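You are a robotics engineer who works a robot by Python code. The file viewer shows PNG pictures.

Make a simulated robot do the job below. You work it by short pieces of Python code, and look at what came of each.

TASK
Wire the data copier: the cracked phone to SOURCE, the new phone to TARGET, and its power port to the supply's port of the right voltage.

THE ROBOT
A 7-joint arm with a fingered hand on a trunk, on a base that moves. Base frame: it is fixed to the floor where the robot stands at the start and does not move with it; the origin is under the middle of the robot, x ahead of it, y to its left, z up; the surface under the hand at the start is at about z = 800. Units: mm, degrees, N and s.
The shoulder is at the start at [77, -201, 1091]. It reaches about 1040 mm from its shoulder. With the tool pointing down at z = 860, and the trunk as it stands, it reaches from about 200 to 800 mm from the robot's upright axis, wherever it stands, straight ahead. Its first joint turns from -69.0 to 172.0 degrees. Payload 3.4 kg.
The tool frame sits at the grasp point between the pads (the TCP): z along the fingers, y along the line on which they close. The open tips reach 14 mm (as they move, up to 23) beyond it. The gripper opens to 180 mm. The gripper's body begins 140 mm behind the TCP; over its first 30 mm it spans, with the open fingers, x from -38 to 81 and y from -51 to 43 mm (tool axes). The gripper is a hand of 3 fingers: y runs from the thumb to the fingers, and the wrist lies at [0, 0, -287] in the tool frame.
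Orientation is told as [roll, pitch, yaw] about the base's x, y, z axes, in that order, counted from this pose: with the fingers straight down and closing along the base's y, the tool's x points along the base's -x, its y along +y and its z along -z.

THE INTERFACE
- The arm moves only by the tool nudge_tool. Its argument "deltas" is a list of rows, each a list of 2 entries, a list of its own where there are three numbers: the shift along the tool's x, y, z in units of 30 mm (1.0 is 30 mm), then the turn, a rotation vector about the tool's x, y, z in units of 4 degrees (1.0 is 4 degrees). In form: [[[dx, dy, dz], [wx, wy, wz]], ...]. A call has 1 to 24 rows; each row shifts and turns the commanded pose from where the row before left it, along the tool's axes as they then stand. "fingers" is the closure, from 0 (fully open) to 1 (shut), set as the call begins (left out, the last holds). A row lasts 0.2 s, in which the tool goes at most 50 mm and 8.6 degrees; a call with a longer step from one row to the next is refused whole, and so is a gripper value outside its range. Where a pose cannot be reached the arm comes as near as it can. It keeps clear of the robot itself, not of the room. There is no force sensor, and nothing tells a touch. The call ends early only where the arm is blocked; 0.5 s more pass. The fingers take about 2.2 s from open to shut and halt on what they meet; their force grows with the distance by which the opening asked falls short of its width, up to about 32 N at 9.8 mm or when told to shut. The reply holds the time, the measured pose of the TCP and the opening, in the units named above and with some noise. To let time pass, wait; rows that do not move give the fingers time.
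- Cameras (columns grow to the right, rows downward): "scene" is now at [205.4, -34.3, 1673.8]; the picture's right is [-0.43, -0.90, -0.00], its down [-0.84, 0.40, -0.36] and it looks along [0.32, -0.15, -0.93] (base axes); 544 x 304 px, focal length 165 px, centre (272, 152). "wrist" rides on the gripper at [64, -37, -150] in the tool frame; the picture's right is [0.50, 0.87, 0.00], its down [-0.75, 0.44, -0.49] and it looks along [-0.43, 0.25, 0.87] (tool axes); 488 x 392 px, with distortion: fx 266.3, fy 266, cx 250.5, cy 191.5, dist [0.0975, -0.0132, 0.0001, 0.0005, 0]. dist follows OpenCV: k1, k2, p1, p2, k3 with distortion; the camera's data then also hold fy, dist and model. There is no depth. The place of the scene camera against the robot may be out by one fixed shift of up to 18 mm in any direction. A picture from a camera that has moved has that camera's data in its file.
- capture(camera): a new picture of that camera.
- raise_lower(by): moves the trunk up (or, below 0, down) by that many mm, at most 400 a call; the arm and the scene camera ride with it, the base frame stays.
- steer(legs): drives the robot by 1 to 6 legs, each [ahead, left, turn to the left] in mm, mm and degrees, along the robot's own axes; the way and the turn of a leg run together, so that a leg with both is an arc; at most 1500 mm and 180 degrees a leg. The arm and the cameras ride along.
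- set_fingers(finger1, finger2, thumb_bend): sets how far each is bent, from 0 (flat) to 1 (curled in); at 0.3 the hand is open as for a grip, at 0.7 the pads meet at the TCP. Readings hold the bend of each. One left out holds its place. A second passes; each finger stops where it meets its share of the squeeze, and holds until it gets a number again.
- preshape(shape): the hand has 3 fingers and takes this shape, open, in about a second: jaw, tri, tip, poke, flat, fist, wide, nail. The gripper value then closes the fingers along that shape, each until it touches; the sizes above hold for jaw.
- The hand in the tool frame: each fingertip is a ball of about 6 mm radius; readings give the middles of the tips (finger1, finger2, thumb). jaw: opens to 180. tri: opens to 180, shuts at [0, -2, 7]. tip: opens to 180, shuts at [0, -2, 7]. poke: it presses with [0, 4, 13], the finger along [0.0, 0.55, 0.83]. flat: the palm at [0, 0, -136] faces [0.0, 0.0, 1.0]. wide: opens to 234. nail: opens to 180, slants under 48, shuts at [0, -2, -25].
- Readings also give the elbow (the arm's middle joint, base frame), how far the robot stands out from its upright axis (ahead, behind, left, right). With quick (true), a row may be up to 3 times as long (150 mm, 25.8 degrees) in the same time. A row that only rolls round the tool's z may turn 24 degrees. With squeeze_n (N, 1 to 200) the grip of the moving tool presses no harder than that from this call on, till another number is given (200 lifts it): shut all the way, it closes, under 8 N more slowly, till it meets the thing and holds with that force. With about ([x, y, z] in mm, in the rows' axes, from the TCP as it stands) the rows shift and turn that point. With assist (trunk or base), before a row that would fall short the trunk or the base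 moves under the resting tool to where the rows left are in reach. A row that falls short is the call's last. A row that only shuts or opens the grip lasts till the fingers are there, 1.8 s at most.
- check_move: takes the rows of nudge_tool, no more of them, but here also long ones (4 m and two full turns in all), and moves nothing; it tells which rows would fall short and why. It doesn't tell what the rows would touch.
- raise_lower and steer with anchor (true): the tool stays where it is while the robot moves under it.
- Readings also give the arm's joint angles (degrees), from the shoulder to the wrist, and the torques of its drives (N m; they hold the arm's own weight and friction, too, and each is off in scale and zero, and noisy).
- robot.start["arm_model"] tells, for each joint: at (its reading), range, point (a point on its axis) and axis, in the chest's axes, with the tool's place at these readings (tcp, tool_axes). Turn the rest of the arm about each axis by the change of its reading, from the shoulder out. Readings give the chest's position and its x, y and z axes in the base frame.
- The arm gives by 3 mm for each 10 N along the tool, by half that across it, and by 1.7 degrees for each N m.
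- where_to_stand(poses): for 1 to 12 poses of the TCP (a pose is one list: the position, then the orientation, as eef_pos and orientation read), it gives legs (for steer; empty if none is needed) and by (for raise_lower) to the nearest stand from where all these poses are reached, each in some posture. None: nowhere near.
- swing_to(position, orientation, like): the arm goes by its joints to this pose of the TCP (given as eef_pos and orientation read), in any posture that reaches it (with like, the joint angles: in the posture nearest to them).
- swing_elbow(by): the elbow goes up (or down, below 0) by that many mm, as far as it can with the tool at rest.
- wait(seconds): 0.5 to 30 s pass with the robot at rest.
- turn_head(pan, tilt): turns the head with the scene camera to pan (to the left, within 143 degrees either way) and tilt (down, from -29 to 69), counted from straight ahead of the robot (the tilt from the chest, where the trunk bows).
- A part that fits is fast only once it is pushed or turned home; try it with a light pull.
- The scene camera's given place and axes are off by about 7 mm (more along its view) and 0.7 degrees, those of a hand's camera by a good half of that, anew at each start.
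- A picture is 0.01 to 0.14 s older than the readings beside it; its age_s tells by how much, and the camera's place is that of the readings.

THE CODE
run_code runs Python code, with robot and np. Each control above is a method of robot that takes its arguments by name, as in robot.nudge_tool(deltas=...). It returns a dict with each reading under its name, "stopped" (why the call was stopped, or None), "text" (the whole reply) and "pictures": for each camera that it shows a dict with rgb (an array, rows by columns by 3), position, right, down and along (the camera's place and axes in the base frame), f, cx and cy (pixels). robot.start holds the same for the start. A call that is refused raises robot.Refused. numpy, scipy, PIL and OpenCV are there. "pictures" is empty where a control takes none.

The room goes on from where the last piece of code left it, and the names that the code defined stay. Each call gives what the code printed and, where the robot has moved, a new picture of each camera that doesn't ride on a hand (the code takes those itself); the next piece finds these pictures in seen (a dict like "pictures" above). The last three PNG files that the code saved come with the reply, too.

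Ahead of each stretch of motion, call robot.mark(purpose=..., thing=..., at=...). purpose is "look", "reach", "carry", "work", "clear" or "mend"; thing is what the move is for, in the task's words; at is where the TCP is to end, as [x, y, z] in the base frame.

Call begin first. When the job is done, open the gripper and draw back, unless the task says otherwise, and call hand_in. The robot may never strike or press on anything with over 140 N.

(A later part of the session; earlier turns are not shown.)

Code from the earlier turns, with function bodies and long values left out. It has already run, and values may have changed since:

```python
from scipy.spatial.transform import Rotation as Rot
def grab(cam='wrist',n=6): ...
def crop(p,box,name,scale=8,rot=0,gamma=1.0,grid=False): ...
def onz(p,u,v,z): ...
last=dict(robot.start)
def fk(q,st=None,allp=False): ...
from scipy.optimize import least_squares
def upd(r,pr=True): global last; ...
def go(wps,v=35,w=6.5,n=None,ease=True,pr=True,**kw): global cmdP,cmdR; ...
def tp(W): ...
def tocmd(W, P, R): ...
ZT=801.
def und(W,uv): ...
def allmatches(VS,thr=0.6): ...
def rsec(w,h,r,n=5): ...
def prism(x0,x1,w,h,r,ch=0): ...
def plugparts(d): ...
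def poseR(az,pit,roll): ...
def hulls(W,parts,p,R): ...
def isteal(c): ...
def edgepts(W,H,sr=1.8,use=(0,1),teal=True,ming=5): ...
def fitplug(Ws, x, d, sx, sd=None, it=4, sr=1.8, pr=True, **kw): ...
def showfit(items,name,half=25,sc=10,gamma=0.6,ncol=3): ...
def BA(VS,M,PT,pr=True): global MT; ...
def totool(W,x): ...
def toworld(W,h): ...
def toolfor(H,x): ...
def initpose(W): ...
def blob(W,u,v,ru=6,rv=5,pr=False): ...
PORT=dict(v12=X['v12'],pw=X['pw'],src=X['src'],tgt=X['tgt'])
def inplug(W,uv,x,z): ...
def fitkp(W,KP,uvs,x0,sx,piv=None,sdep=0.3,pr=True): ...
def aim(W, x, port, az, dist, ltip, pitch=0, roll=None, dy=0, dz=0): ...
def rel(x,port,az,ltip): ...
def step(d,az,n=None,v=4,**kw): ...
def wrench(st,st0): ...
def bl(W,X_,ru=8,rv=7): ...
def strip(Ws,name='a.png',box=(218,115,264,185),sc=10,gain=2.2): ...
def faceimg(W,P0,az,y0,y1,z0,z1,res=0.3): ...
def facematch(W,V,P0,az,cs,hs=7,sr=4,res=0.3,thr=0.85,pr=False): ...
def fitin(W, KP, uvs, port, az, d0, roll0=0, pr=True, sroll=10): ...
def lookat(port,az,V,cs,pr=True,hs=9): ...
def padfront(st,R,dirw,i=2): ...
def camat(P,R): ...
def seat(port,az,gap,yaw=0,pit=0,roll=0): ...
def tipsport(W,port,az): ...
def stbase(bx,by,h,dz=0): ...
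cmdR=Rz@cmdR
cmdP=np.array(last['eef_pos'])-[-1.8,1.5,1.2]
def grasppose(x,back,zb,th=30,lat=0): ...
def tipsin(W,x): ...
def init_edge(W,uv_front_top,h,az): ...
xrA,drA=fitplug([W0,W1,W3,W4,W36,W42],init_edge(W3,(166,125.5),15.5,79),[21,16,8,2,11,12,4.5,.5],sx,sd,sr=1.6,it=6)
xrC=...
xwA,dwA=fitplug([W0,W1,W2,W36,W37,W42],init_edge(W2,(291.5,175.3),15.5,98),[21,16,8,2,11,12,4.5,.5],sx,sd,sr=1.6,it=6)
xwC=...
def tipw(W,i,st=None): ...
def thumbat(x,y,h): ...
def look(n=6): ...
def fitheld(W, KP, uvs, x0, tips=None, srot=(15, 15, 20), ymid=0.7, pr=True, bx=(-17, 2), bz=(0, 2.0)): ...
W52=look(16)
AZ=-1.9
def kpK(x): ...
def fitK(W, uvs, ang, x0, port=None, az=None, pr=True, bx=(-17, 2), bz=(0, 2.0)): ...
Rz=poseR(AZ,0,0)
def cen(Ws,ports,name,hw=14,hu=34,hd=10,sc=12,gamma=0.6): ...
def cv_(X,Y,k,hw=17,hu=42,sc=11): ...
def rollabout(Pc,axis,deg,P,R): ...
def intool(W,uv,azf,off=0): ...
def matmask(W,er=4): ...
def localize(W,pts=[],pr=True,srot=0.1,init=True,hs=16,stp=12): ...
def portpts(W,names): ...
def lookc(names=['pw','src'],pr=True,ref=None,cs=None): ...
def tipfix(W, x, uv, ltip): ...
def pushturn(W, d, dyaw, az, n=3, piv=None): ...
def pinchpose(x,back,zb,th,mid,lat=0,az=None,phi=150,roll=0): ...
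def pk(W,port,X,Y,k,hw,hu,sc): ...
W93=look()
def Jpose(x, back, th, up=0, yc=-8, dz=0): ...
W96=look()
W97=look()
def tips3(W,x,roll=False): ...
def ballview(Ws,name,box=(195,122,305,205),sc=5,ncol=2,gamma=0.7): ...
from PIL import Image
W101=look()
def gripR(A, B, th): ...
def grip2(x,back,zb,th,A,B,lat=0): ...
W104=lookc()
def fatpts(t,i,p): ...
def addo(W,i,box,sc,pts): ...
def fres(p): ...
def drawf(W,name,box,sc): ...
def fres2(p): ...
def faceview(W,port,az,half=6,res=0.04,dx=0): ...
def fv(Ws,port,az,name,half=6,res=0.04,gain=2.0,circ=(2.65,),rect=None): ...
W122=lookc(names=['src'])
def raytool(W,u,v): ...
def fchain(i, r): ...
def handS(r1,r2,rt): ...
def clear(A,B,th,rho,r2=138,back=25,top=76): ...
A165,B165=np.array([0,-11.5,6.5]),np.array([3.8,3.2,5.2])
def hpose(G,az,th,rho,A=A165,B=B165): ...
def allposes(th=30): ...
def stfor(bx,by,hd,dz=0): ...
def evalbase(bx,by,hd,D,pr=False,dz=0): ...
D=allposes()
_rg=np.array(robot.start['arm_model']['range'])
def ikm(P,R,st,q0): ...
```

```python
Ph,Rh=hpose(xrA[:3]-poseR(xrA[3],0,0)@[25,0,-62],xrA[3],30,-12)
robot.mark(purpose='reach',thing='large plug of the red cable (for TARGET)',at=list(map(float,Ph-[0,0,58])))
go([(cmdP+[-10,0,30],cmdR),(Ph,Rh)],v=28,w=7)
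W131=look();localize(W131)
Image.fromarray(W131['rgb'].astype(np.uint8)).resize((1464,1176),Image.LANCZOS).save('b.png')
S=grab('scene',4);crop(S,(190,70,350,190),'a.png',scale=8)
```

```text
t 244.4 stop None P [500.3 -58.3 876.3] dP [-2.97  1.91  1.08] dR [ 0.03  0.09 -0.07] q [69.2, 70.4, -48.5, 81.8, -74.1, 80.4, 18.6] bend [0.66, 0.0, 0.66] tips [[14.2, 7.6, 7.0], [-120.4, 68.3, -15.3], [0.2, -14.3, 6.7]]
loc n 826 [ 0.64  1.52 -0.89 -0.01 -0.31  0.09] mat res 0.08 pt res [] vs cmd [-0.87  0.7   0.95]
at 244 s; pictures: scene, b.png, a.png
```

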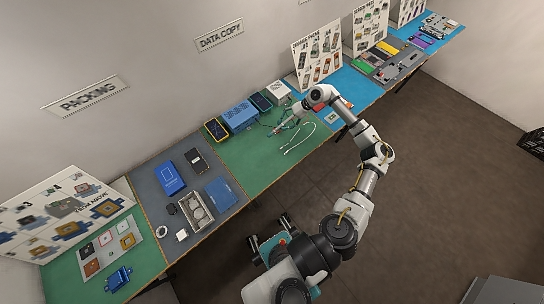

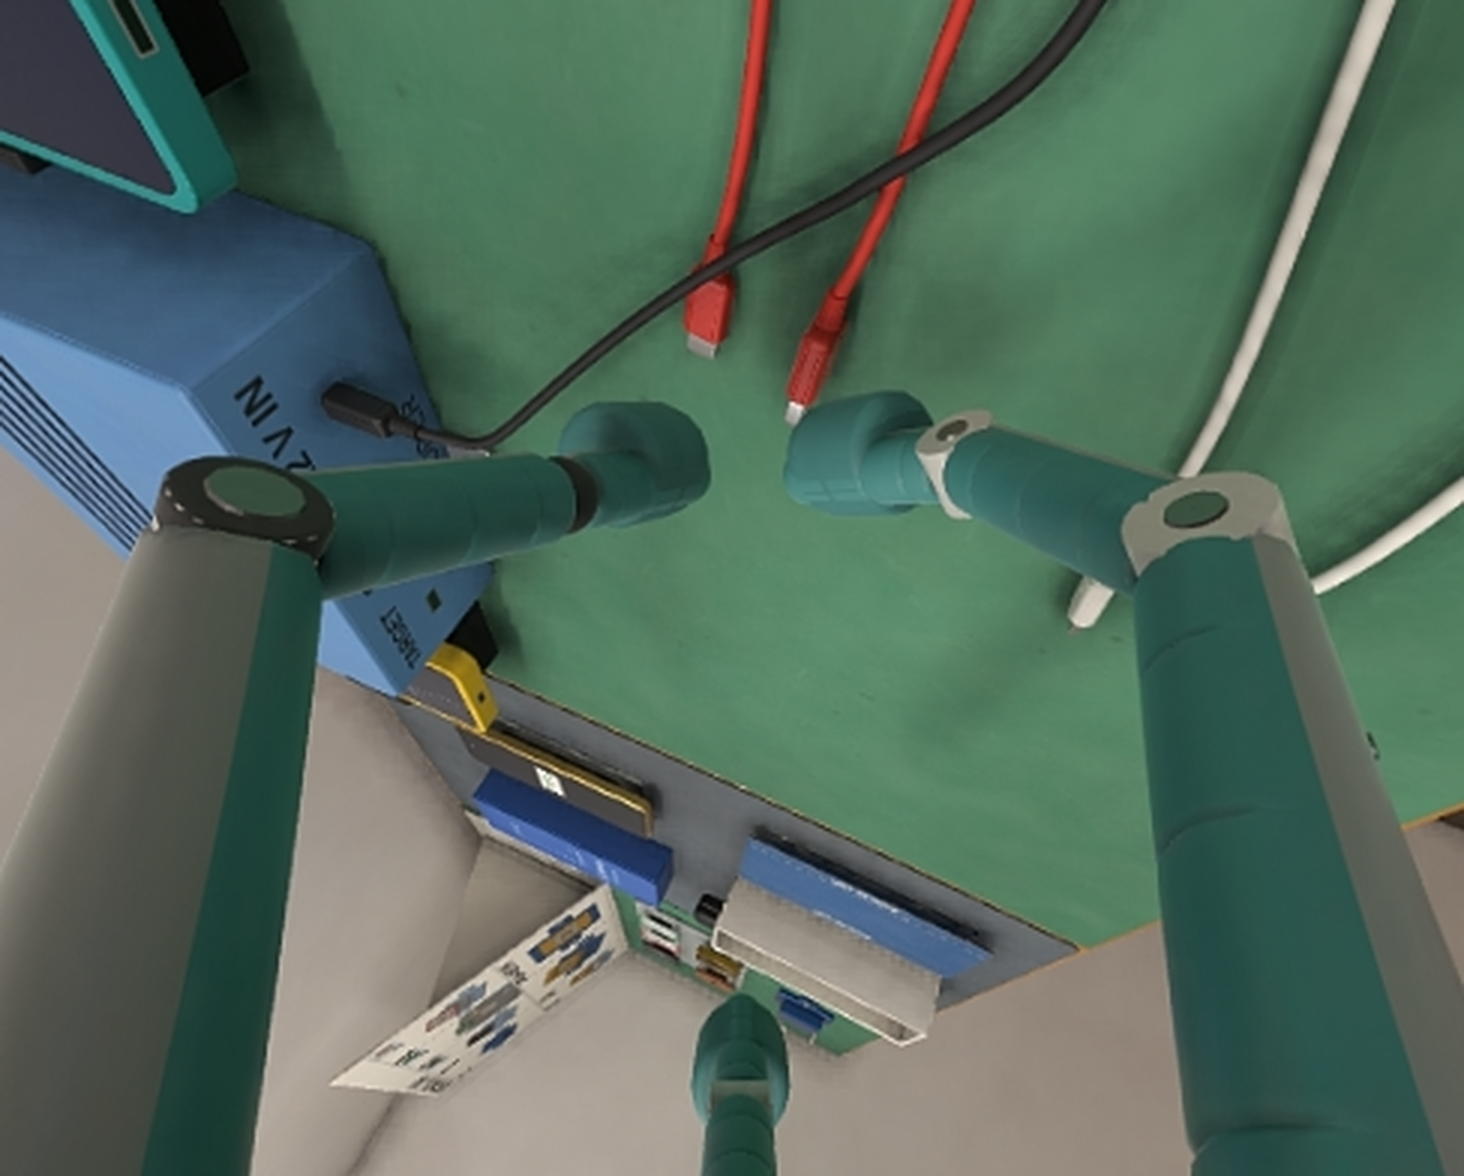

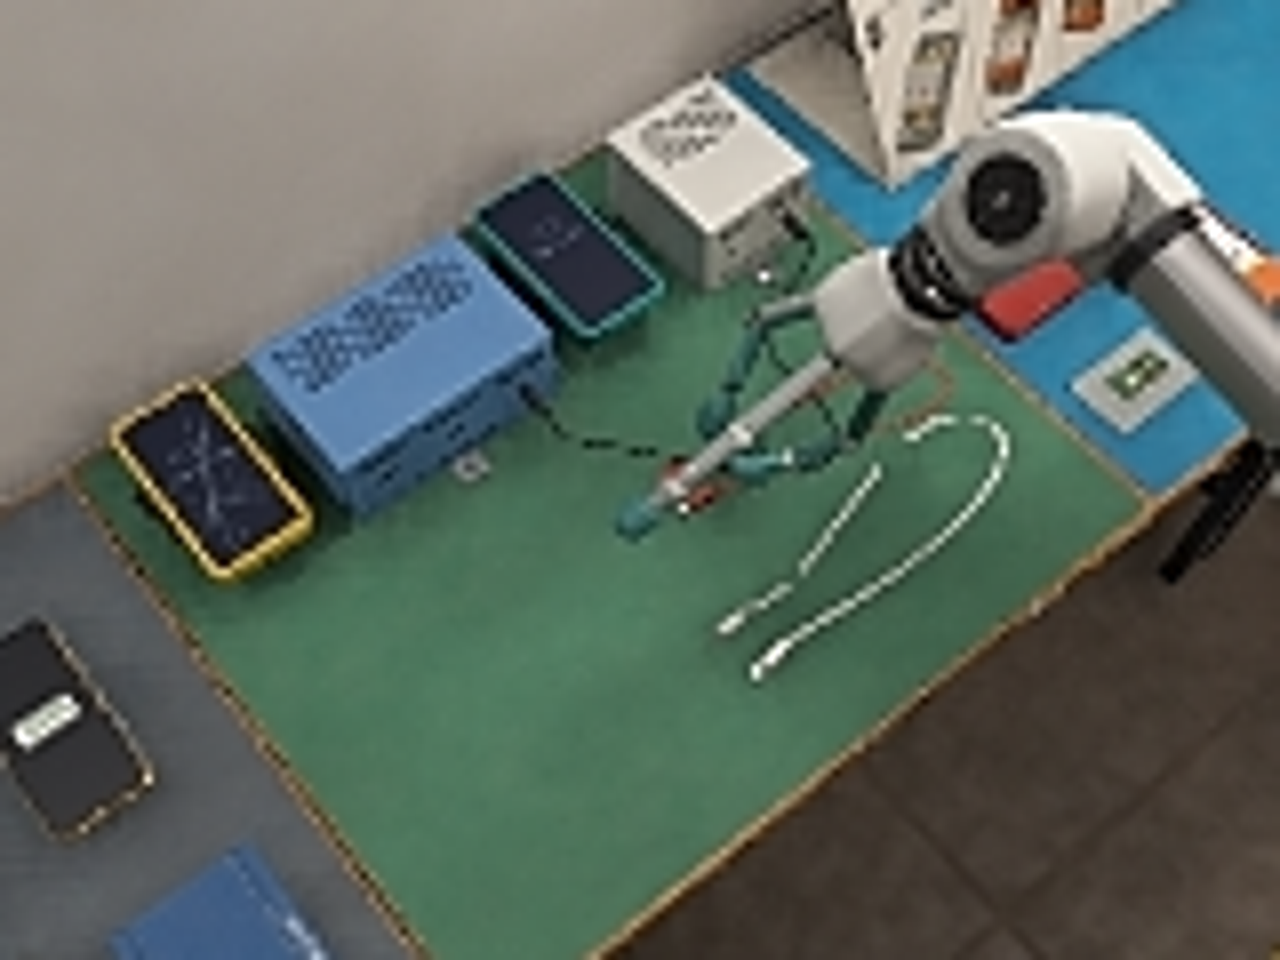

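```python
print(xrA,xrC)
xA,dA=fitplug([W131,W97,W96],xrA,drA,[1.5,1.5,0.5,4,2,4],sd=[.7,.7,.5,.5,.7,1,.5,.1])
xA1,_=fitplug([W131],xA,dA,[1.5,1.5,0.3,4,2,4])
showfit([(W131,xA1,dA),(W97,xA,dA),(W96,xA,dA),(W93,xA,dA),(W52,xA,dA),(W101,xA,dA)],'b.png',half=40,sc=6)
crop(W131,(215,60,305,150),'a.png',scale=12,gamma=0.9,grid=10)
```

```text
[512.64 -36.19 807.97  80.41  -0.12  91.44] [552.18 -40.39 806.72  81.11  -0.15  90.62]
pose [512.76 -36.65 809.17  82.29  -4.56  85.92] dims [19.99 13.59  7.95  1.95  9.86 11.92  3.45  0.5 ] n [77, 201, 220] rms 0.56
pose [513.17 -36.85 809.07  80.8   -7.01  86.14] dims [19.99 13.59  7.95  1.95  9.86 11.92  3.45  0.5 ] n [78] rms 0.51
at 244 s; pictures: b.png, a.png
```

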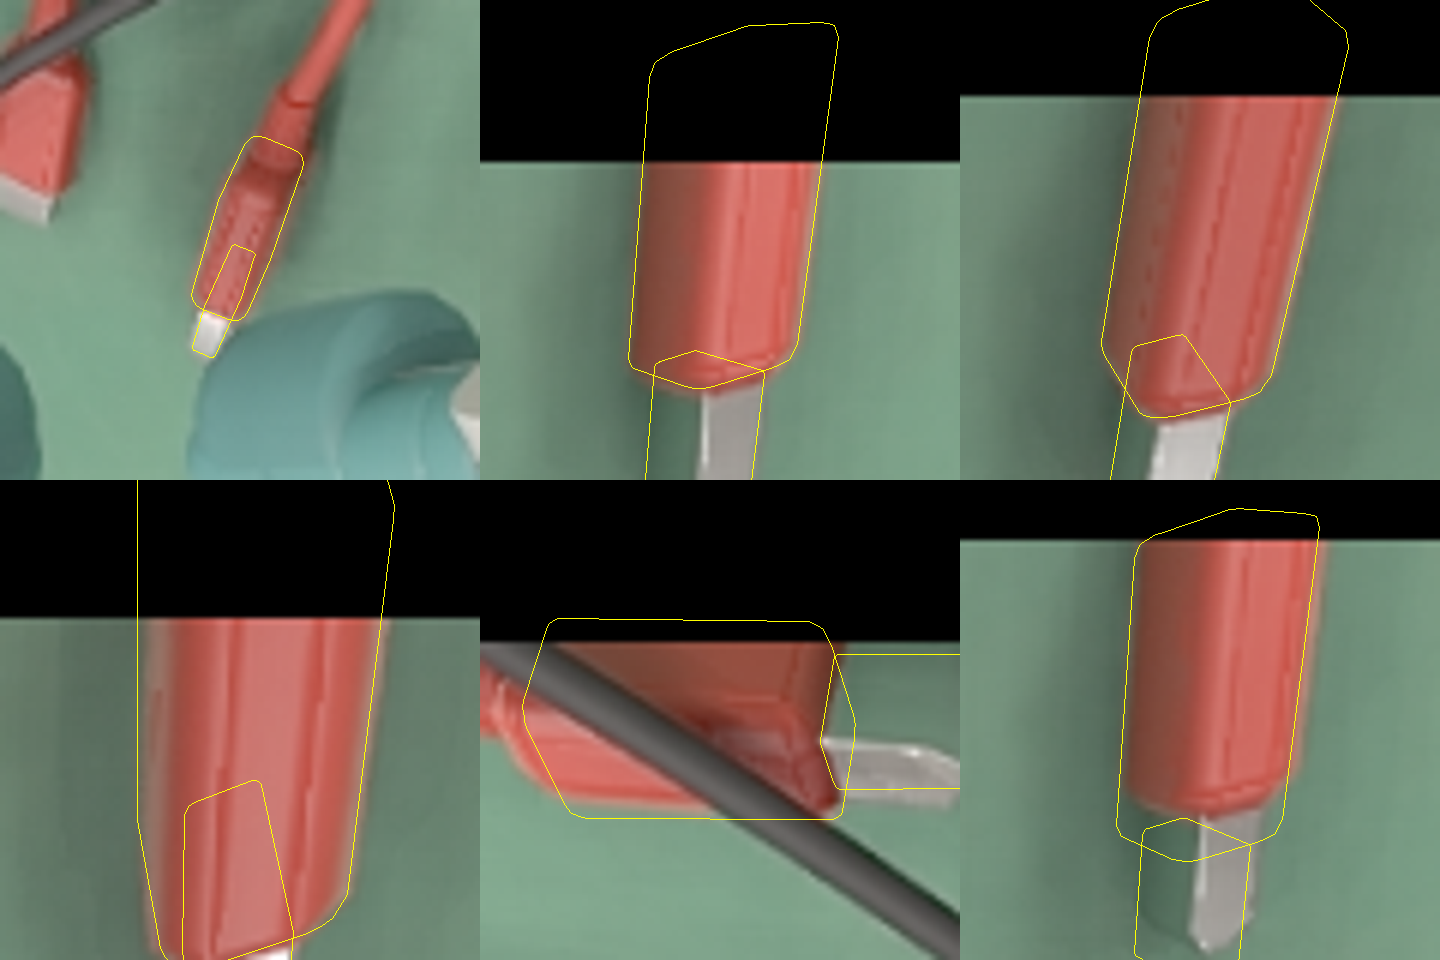

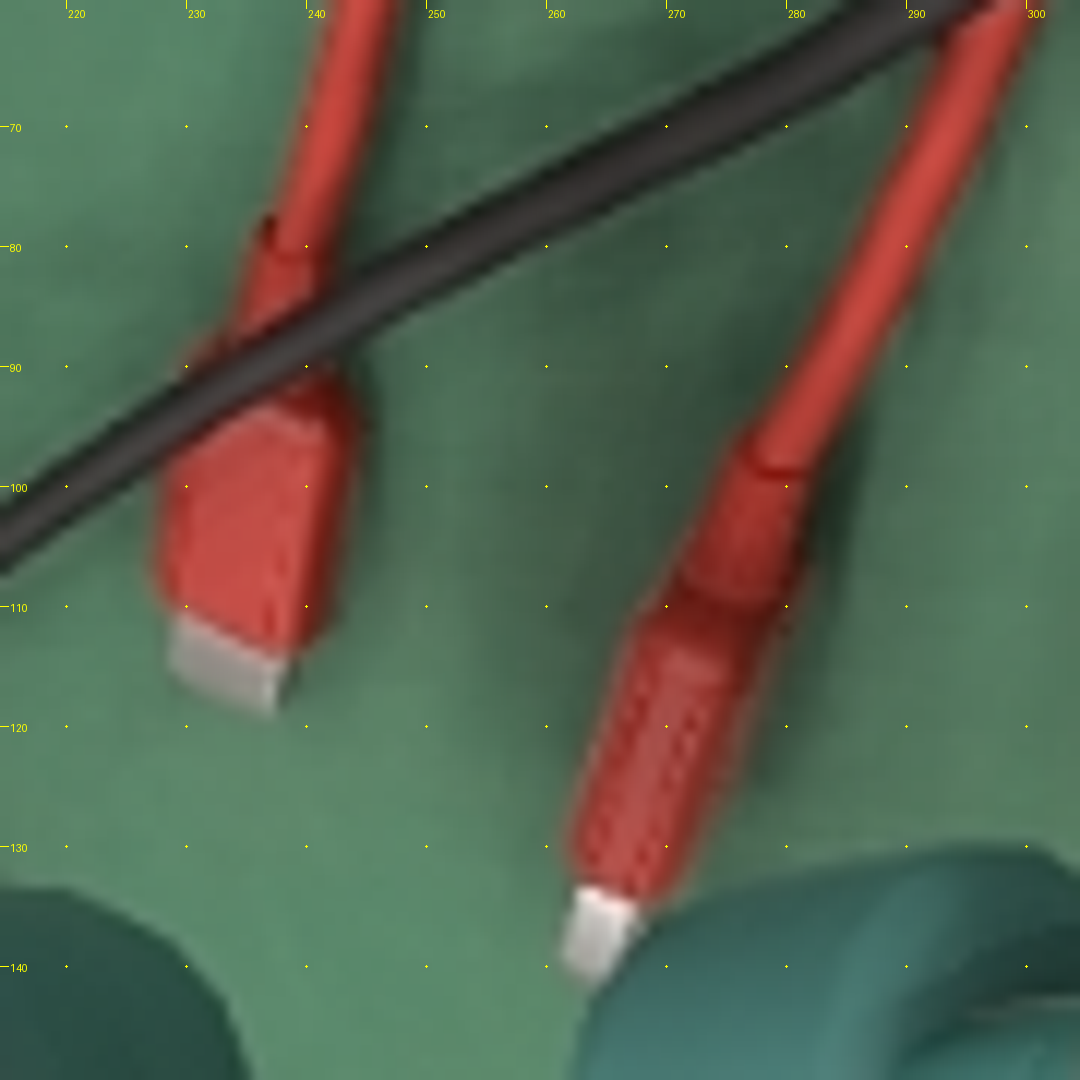

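```python
xA=np.array([513.0,-36.6,808.3,81.3,0,90.]);dA=np.array([20.3,14.6,7.9,1.95,9.7,12,3.8,0.5])
print(onz(W131,278.9,97,808.3),onz(W131,271.3,113.3,815.6),xA[:3]+poseR(81.3,0,0)@[-31,0,0],xA[:3]+poseR(81.3,0,0)@[-20.8,0,7.2])
A0,B0=np.array([0,-15.2,7.0]),np.array([4.7,2.7,6.2])
for th in(30,25,20,15):
  for rho in(-15,-10):
    P,R=hpose([0,0,0],0,th,rho,A0,B0);n=R.T@[0,1,0];C,rad=handS(5.5,138,15);X=P+C@R.T;dz=7.6-X[0,2];X[:,2]+=dz
    # at port
    Rp=Rot.from_euler('x',90,degrees=True).as_matrix();ax=np.array([0,0,7.3]);Y=(X-ax)@Rp.T+[-26,0,40];cm=Y[:,2]-rad;db=np.hypot(np.maximum(-Y[:,0],0),np.maximum(Y[:,2]-76,0))-rad
    print(th,rho,'n',n.round(2),'thumb h',X[26,2].round(1),'f1 low',(X[:8,2]-rad[:8]).round(1),'port: mat',cm.min().round(1),'box',db.min().round(1))
for W in(W122,W104):
    P,R=tp(W);C,rad=handS(np.hypot(*W['st']['fingertips'][0][:2]),138,-W['st']['fingertips'][2][1]);X=P+C@R.T;print((X[:8,2]-rad[:8]-ZT).round(1),(X[26:34,2]-rad[26:34]-ZT).round(1))
```

```text
[508.26 -67.12 808.3 ] [510.12 -57.6  815.6 ] [508.31 -67.24 808.3 ] [509.85 -57.16 815.5 ]
30 -15 n [ 0.12  0.96 -0.26] thumb h 12.1 f1 low [ 1.1 -4.5 -3.   9.2 14.5 19.9 25.2 30.5] port: mat 0.7 box 18.3
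30 -10 n [ 0.16  0.97 -0.19] thumb h 10.5 f1 low [ 1.1 -3.8 -2.  11.2 17.  22.9 28.7 34.5] port: mat -5.4 box 8.7
25 -15 n [ 0.14  0.95 -0.28] thumb h 12.0 f1 low [ 1.1 -3.7 -1.8 11.8 17.9 23.9 30.  36.1] port: mat 1.7 box 16.2
25 -10 n [ 0.18  0.96 -0.2 ] thumb h 10.5 f1 low [ 1.1 -3.1 -0.8 13.9 20.5 27.  33.6 40.2] port: mat -4.7 box 5.9
20 -15 n [ 0.16  0.95 -0.28] thumb h 12.0 f1 low [ 1.1 -3.  -0.7 14.3 21.  27.8 34.5 41.3] port: mat 2.6 box 13.6
20 -10 n [ 0.19  0.96 -0.21] thumb h 10.4 f1 low [ 1.1 -2.3  0.3 16.4 23.7 31.  38.2 45.5] port: mat -4.1 box 3.4
15 -15 n [ 0.18  0.94 -0.29] thumb h 12.0 f1 low [ 1.1 -2.2  0.4 16.6 24.  31.3 38.7 46. ] port: mat 3.4 box 10.8
15 -10 n [ 0.2   0.96 -0.21] thumb h 10.4 f1 low [ 1.1 -1.5  1.4 18.8 26.7 34.6 42.5 50.4] port: mat -3.6 box 1.2
[ 0.5 -1.8  1.1 17.8 25.  32.2 39.4 46.6] [ 1.1 -1.4  1.4 17.7 24.8 31.9 39.  46.1]
[ 1.7 -2.6 -0.6 13.6 20.  26.4 32.8 39.1] [ 0.7  2.6  7.1 29.2 38.2 47.3 56.4 65.4]
at 244 s; pictures: none, as the robot has not moved
```

```python
def neckpose(x,back,h1,th,rho,A,B,gap):
    # finger 1's ball at `gap` left of the axis, h1 over the mat, `back` behind the body's front (mean of both balls)
    P,R=hpose([0,0,0],0,th,rho,A,B);b=P+R@B;Rp=poseR(x[3],0,0)
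    o=np.array([-back,gap-b[1],0]);Pw=x[:3]+Rp@(P+o);Pw[2]=ZT+h1+(P-b)[2];return Pw,Rp@R
upd(robot.set_fingers(finger1=0.705,thumb_bend=0.625))
Pg,Rg=neckpose(xA,26,20,20,-15,A0,B0,10.6);Pc,Rc=tocmd(W131,Pg,Rg)
go([(Pc,Rc)],v=14,w=4,squeeze_n=14)
W132=look();localize(W132)
xA1,dA1=fitplug([W132,W131],xA,dA,[1.5,1.5,0.5,4,2,4],sd=[.5,.7,.4,.3,.5,.3,.3,.1]);tips3(W132,xA1)
showfit([(W132,xA1,dA1)],'b.png',half=36,sc=12)
```

```text
t 245.3 stop None P [500.5 -58.3 876.1] dP [-2.77  1.91  0.88] dR [-0.1   0.31  0.04] q [69.2, 70.4, -48.6, 81.8, -74.2, 80.4, 18.7] bend [0.7, 0.0, 0.62] tips [[5.7, 3.4, 6.0], [-120.4, 68.3, -15.3], [-0.2, -23.8, 7.8]]
t 247.0 stop None P [499.2 -59.7 828.5] dP [-1.98  0.49  0.49] dR [-0.06  0.39 -0.05] q [68.4, 70.5, -51.2, 87.5, -84.3, 77.2, 22.7] bend [0.7, 0.0, 0.62] tips [[5.7, 3.4, 6.0], [-120.4, 68.3, -15.3], [-0.2, -23.8, 7.8]]
loc n 1252 [-0.38  0.66 -0.22  0.11 -0.11 -0.04] mat res 0.09 pt res [] vs cmd [-1.38 -0.27  1.24]
pose [513.39 -36.33 808.25  81.56  -0.46  88.67] dims [19.65 14.34  7.32  1.99  9.75 12.09  3.59  0.5 ] n [56, 69] rms 0.49
f1,f2,thumb in plug frame [[-28.2, 12.3, 12.5], [94.8, 59.6, 68.9], [-29.3, -14.8, 18.7]] over mat [19.9 75.4 26.1]
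at 247 s; pictures: scene, b.png
```

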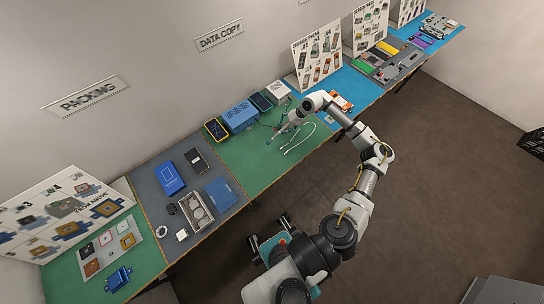

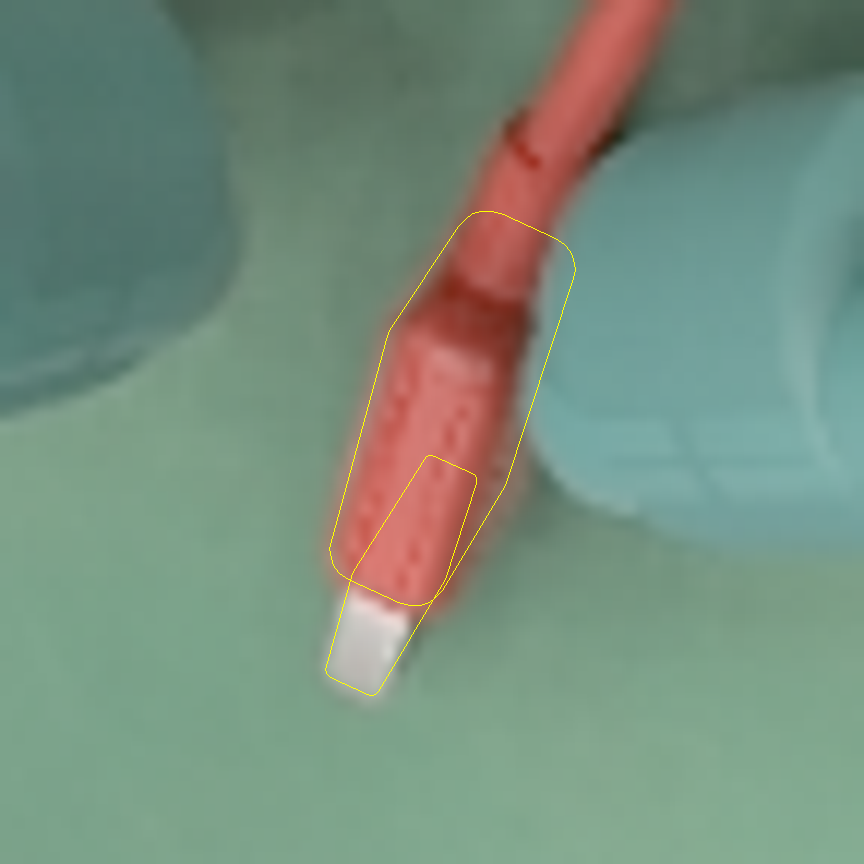

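```python
xA=np.array([513.2,-36.45,808.3,81.4,0,90.])
B1=np.array([5.2,3.0,6.1])
Pg,Rg=neckpose(xA,25.8,8.0,20,-15,A0,B1,10.2);Pc,Rc=tocmd(W132,Pg,Rg)
go([(Pc+[0,0,5],Rc),(Pc,Rc)],n=5)
W133=look();localize(W133);st0=last
tips3(W133,xA)
ballview(['W132','W133'],'a.png',box=(200,115,290,200),sc=8)
```

```text
t 248.3 stop None P [501.8 -58.7 815.4] dP [-1.05  0.01 -0.5 ] dR [-0.12  0.28 -0.04] q [67.0, 70.6, -51.5, 87.7, -84.5, 75.1, 23.7] bend [0.7, 0.0, 0.62] tips [[5.7, 3.4, 6.0], [-120.4, 68.3, -15.3], [-0.2, -23.8, 7.8]]
loc n 1187 [-0.58  0.15 -0.55  0.16 -0.1  -0.03] mat res 0.1 pt res [] vs cmd [-1.86 -0.24  0.99]
f1,f2,thumb in plug frame [[-26.2, 11.2, 0.3], [97.6, 56.2, 56.8], [-27.7, -16.0, 6.4]] over mat [ 7.6 64.1 13.7]
at 248 s; pictures: scene, a.png
```

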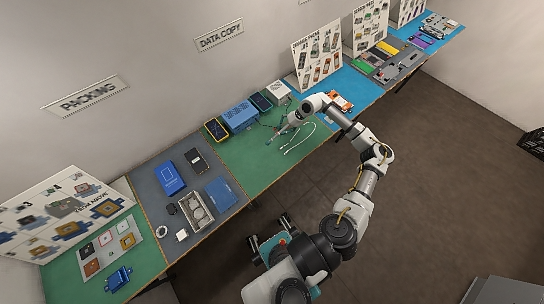

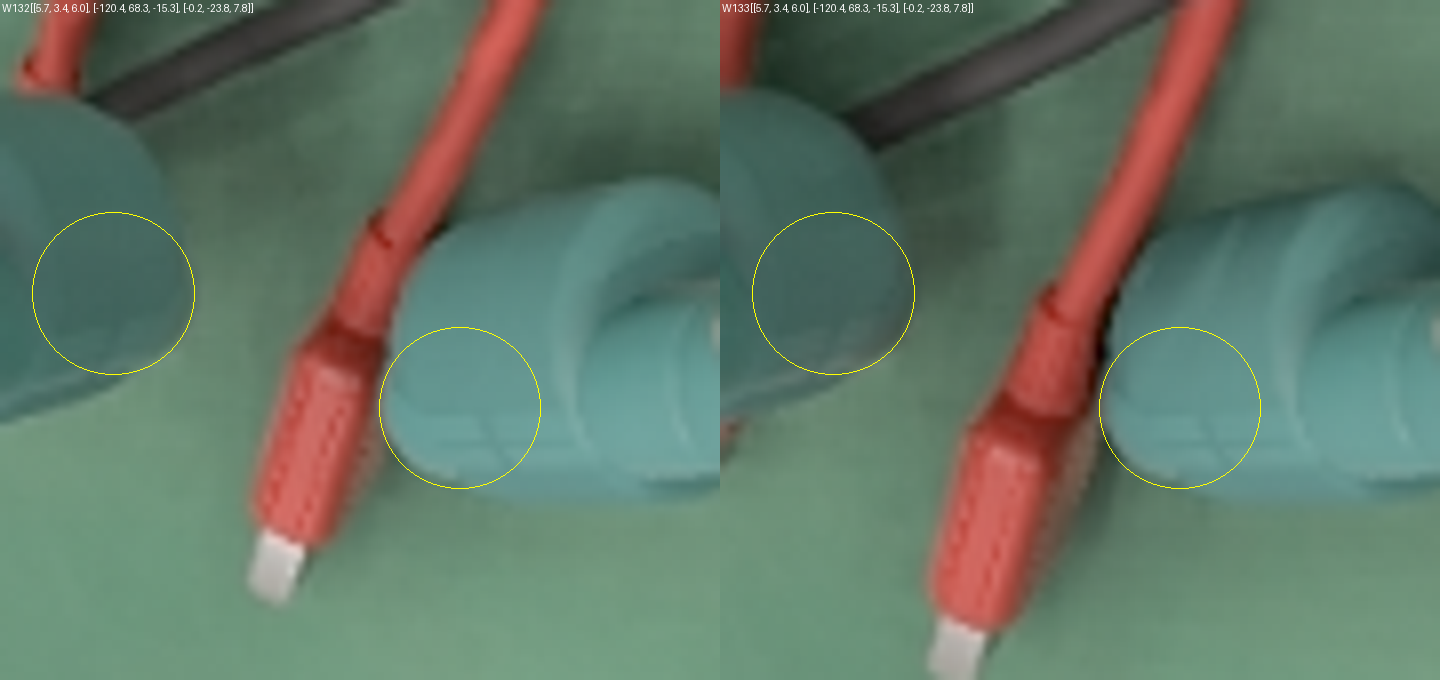

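```python
step([0.6,-1.4,0.1],xA[3],n=2)
upd(robot.set_fingers(thumb_bend=0.655))
W134=look();localize(W134);tips3(W134,xA)
ballview(['W133','W134'],'a.png',box=(200,125,290,215),sc=8)
```

```text
t 248.9 stop None P [503.6 -57.  816.9] dP [-0.73  1.33  0.9 ] dR [-0.09  0.37  0.  ] q [67.2, 70.3, -51.5, 87.4, -84.6, 75.3, 23.7] bend [0.7, 0.0, 0.62] tips [[5.7, 3.4, 6.0], [-120.4, 68.3, -15.3], [-0.2, -23.8, 7.8]]
t 249.7 stop None P [503.7 -56.9 817. ] dP [-0.63  1.43  1.  ] dR [-0.12  0.28 -0.04] q [67.2, 70.3, -51.5, 87.4, -84.7, 75.3, 23.7] bend [0.7, 0.0, 0.65] tips [[5.7, 3.4, 6.0], [-120.4, 68.3, -15.3], [0.2, -17.9, 6.6]]
loc n 1193 [ 0.23  0.83 -0.07  0.09  0.   -0.01] mat res 0.09 pt res [] vs cmd [-1.53 -0.06  0.85]
f1,f2,thumb in plug frame [[-25.4, 9.5, 0.2], [98.5, 54.5, 56.7], [-26.1, -11.7, 6.1]] over mat [ 7.5 64.  13.4]
at 250 s; pictures: scene, a.png
```

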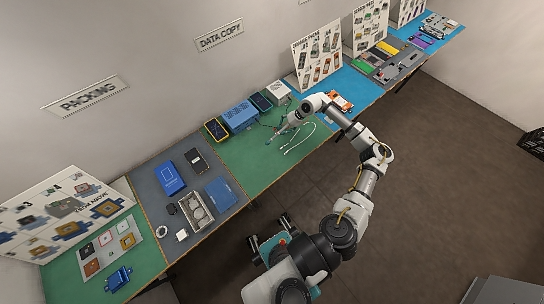

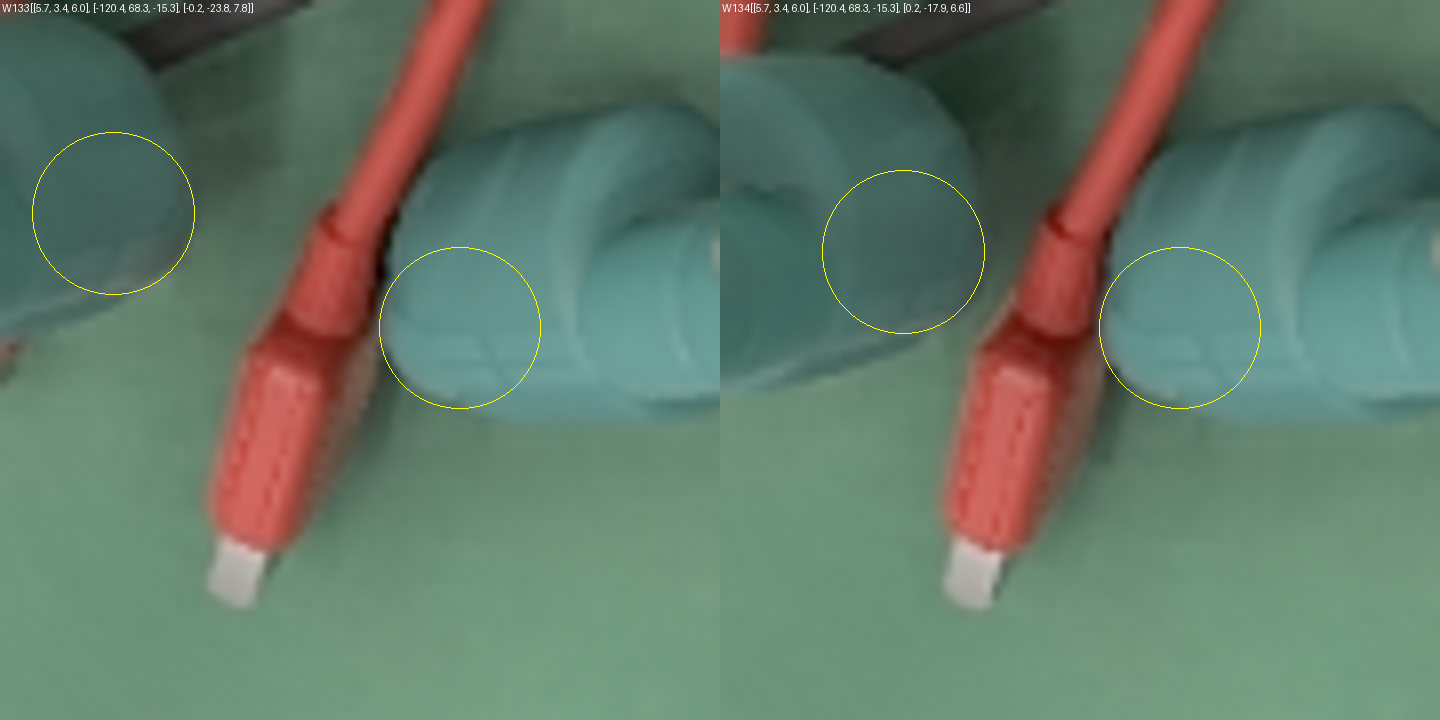

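```python
upd(robot.set_fingers(thumb_bend=0.668))
W135=look(3);localize(W135);tips3(W135,xA)
upd(robot.set_fingers(finger1=0.78,thumb_bend=0.76))
upd(robot.wait(seconds=0.5))
W136=look();localize(W136);tips3(W136,xA);print(wrench(last,st0))
ballview(['W135','W136'],'a.png',box=(200,125,290,215),sc=8)
```

```text
t 250.6 stop None P [503.7 -56.9 817. ] dP [-0.63  1.43  1.  ] dR [-0.12  0.28 -0.04] q [67.2, 70.3, -51.5, 87.4, -84.7, 75.3, 23.7] bend [0.7, 0.0, 0.66] tips [[5.7, 3.4, 6.0], [-120.4, 68.3, -15.3], [0.0, -16.1, 6.5]]
loc n 1143 [ 0.32  0.9  -0.07  0.09  0.   -0.  ] mat res 0.1 pt res [] vs cmd [-1.53 -0.09  0.85]
f1,f2,thumb in plug frame [[-25.4, 9.5, 0.2], [98.4, 54.5, 56.7], [-25.4, -10.0, 5.9]] over mat [ 7.5 64.  13.2]
t 251.6 stop None P [503.7 -56.9 816.9] dP [-0.63  1.43  0.9 ] dR [-0.12  0.28 -0.04] q [67.2, 70.3, -51.5, 87.4, -84.7, 75.3, 23.7] bend [0.72, 0.0, 0.67] tips [[-3.9, 3.7, 3.8], [-120.4, 68.3, -15.3], [0.7, -7.0, 4.7]]
t 252.1 stop None P [503.7 -56.9 817. ] dP [-0.63  1.43  1.  ] dR [-0.12  0.28 -0.04] q [67.2, 70.3, -51.5, 87.4, -84.7, 75.3, 23.7] bend [0.72, 0.0, 0.68] tips [[-3.9, 3.7, 3.8], [-120.4, 68.3, -15.3], [0.5, -7.7, 5.4]]
loc n 1129 [ 0.17  0.85  0.03  0.1  -0.01 -0.  ] mat res 0.09 pt res [] vs cmd [-1.56 -0.07  0.83]
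f1,f2,thumb in plug frame [[-17.4, 8.7, 6.0], [98.5, 54.5, 56.7], [-24.0, -1.7, 5.0]] over mat [13.3 64.  12.3]
[-0.97 -0.72  1.41]
at 252 s; pictures: scene, a.png
```

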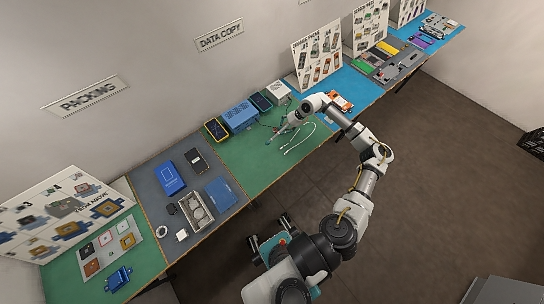

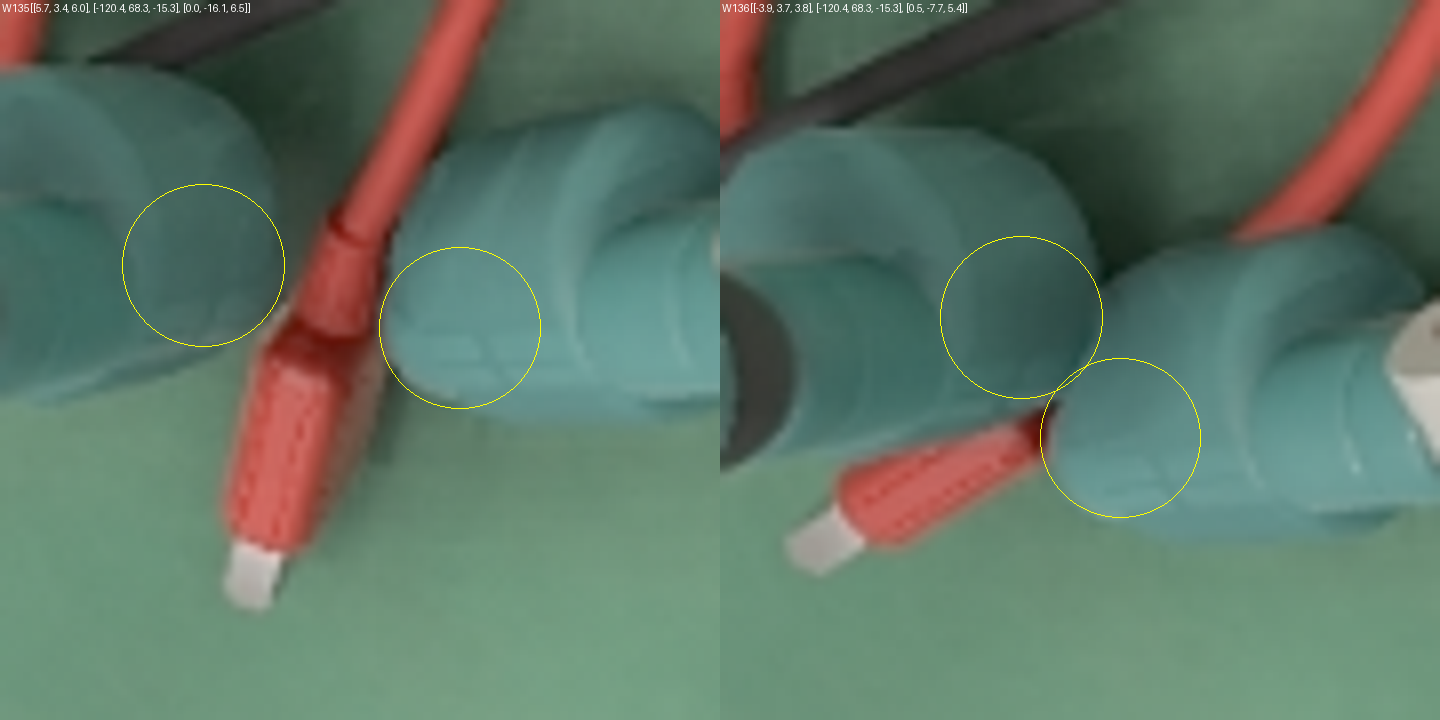

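```python
robot.mark(purpose='mend',thing='large plug of the red cable: let go to grip anew',at=list(map(float,cmdP)))
upd(robot.set_fingers(finger1=0.69,thumb_bend=0.62))
W137=look();localize(W137);tips3(W137,xA)
ballview(['W136','W137'],'a.png',box=(195,125,295,215),sc=7)
Image.fromarray(W137['rgb'].astype(np.uint8)).resize((976,784),Image.LANCZOS).save('b.png')
```

```text
t 253.5 stop None P [503.8 -57.1 816.9] dP [-0.53  1.23  0.9 ] dR [-0.09  0.37  0.  ] q [67.2, 70.3, -51.5, 87.4, -84.7, 75.3, 23.6] bend [0.7, 0.0, 0.62] tips [[4.9, 6.3, 7.2], [-120.4, 68.3, -15.3], [-0.1, -21.8, 5.8]]
loc n 1181 [ 0.1   1.06  0.09  0.07  0.01 -0.01] mat res 0.09 pt res [] vs cmd [-1.69 -0.13  0.9 ]
f1,f2,thumb in plug frame [[-23.6, 11.9, -1.1], [98.4, 54.6, 56.8], [-27.2, -15.1, 7.8]] over mat [ 6.2 64.1 15.1]
at 254 s; pictures: scene, a.png, b.png
```

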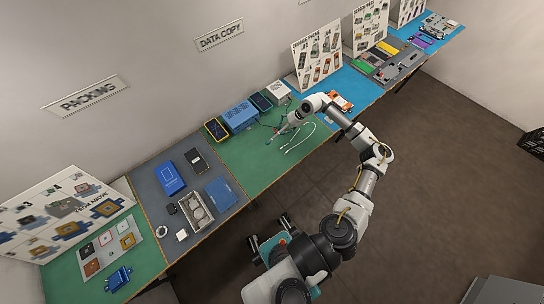

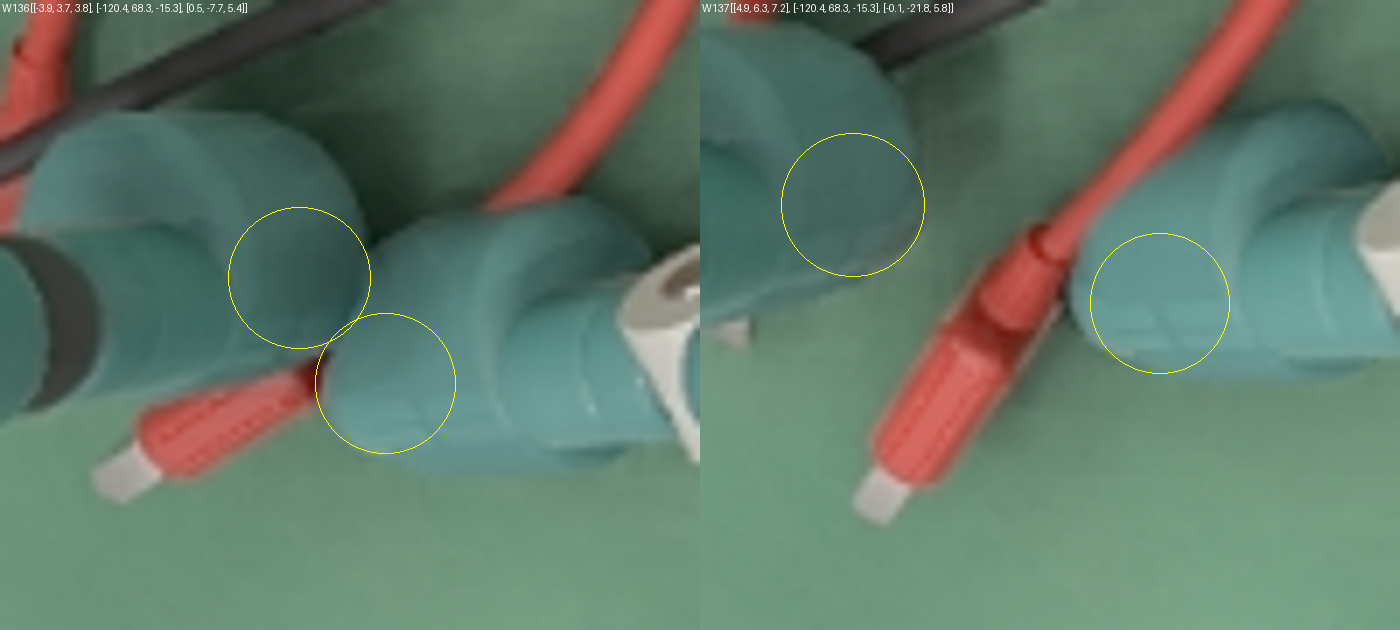

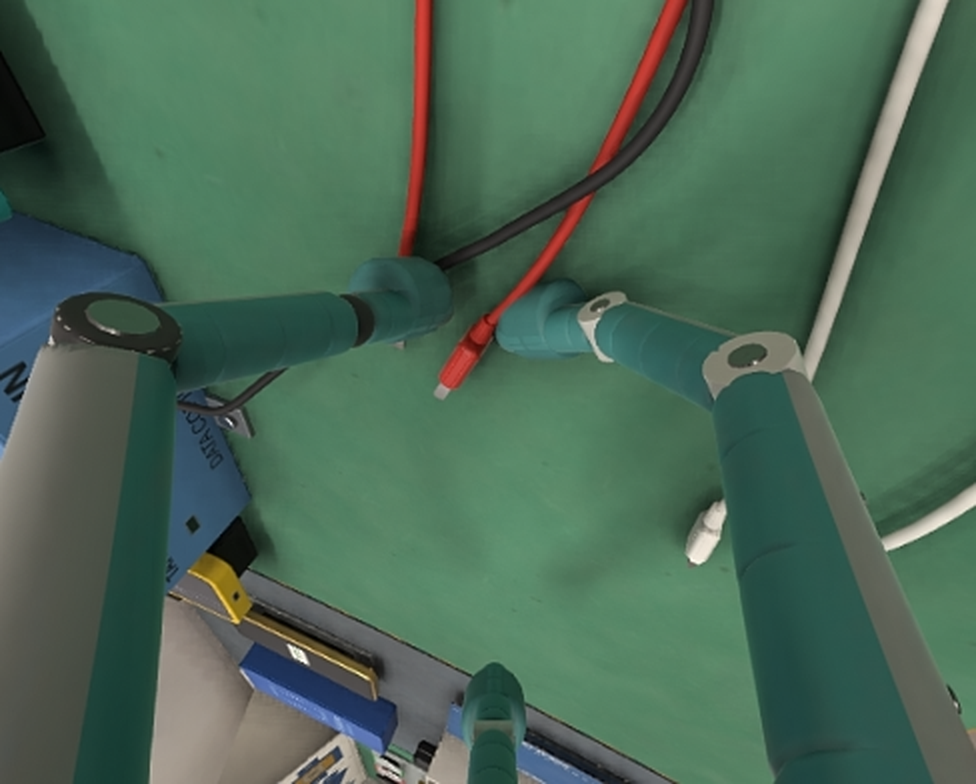

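```python
def kpA(x,L=20.3,h=7.3):
    R=poseR(x[3],x[4],0);return np.array([x[:3]+R@p for p in([0,0,h],[-L-0.3,0,h-.3],[-L-10.7,0,0],[9.7,0,6])])
a=onz(W137,195+(1040-700)/7+.5,125+243/7,808.3);b=onz(W137,195+(873-700)/7,125+520/7,814.3);print(a,b,np.degrees(np.arctan2(*(b-a)[1::-1])),np.linalg.norm((b-a)[:2]))
az=np.degrees(np.arctan2(*(b-a)[1::-1]));xA=np.r_[b[:2]-9.7*poseR(az,0,0)[:2,0],808.3,az,0,90]
xA,_=fitplug([W137],xA,dA,[1.5,1.5,0.3,4,1,6])
c=onz(W131,233.3,112.3,807);c2=onz(W131,237.8,79,805);print(c,c2)
xC=np.r_[c[:2],805,np.degrees(np.arctan2(*(c-c2)[1::-1])),0,0];dC=np.array([18.1,12.6,6.9,2.9,7.5,8.3,2.6,1.2])
xC,_=fitplug([W131],xC,dC,[1.5,1.5,1,4,3,20],sr=2.5)
showfit([(W137,xA,dA),(W131,xC,dC)],'b.png',half=32,sc=10)
```

```text
[508.77 -61.19 808.3 ] [522.74 -23.02 814.3 ] 69.90265072657489 40.638397483052984
pose [520.06 -32.44 808.23  68.08   0.82  91.89] dims [20.3  14.6   7.9   1.95  9.7  12.    3.8   0.5 ] n [95] rms 0.49
[545.3  -39.32 807.  ] [542.14 -68.91 805.  ]
pose [546.5  -38.64 805.14  81.01   0.06  42.07] dims [18.1 12.6  6.9  2.9  7.5  8.3  2.6  1.2] n [65] rms 0.77
at 254 s; pictures: b.png
```

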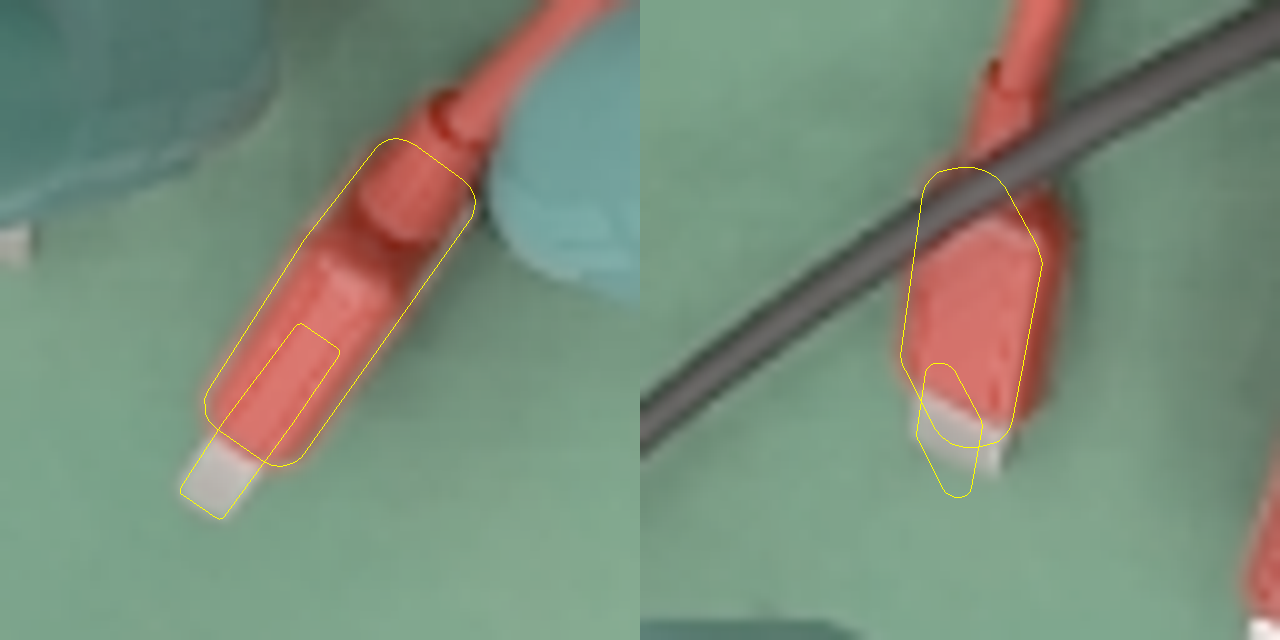

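```python
AS,BS=np.array([0,-10.5,6.9]),np.array([9.1,5.25,6.9])
xA[4]=0;xA[5]=90
Pg,Rg=grip2(xA,27,21,30,AS,BS);Pc,Rc=tocmd(W137,Pg,Rg)
robot.mark(purpose='reach',thing='large plug of the red cable (for TARGET)',at=list(map(float,Pg-[0,0,12])))
go([(cmdP+[0,0,9],cmdR),(Pc,Rc)],v=8,w=4)
upd(robot.set_fingers(finger1=0.68,thumb_bend=0.68))
W138=look();localize(W138)
xA,_=fitplug([W138],xA,dA,[1.5,1.5,0.3,4,1,4]);tips3(W138,xA*[1,1,1,1,0,0])
showfit([(W138,xA,dA)],'b.png',half=36,sc=12)
```

```text
t 256.5 stop None P [510.5 -55.7 829.5] dP [-1.37  1.16 -0.25] dR [-0.16  0.23  0.15] q [70.2, 63.2, -51.5, 70.2, -73.9, 87.1, 44.0] bend [0.69, 0.0, 0.62] tips [[6.5, 4.7, 8.5], [-120.4, 68.3, -15.3], [0.3, -23.7, 6.5]]
t 257.4 stop None P [510.9 -55.2 829.6] dP [-0.97  1.66 -0.15] dR [-0.1   0.15  0.25] q [70.3, 63.2, -51.5, 70.2, -73.9, 87.0, 44.0] bend [0.68, 0.0, 0.68] tips [[10.1, 6.1, 7.4], [-120.4, 68.3, -15.3], [0.4, -11.0, 7.1]]
loc n 664 [-0.27  0.66  1.4   0.11 -0.13  0.01] mat res 0.09 pt res [] vs cmd [-1.19  0.01  0.58]
pose [520.07 -32.24 808.24  66.37   0.56  89.93] dims [20.3  14.6   7.9   1.95  9.7  12.    3.8   0.5 ] n [44] rms 0.36
f1,f2,thumb in plug frame [[-27.3, 9.0, 12.7], [80.6, 1.3, 111.3], [-27.0, -10.7, 13.0]] over mat [ 20.  118.5  20.2]
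at 257 s; pictures: scene, b.png
```

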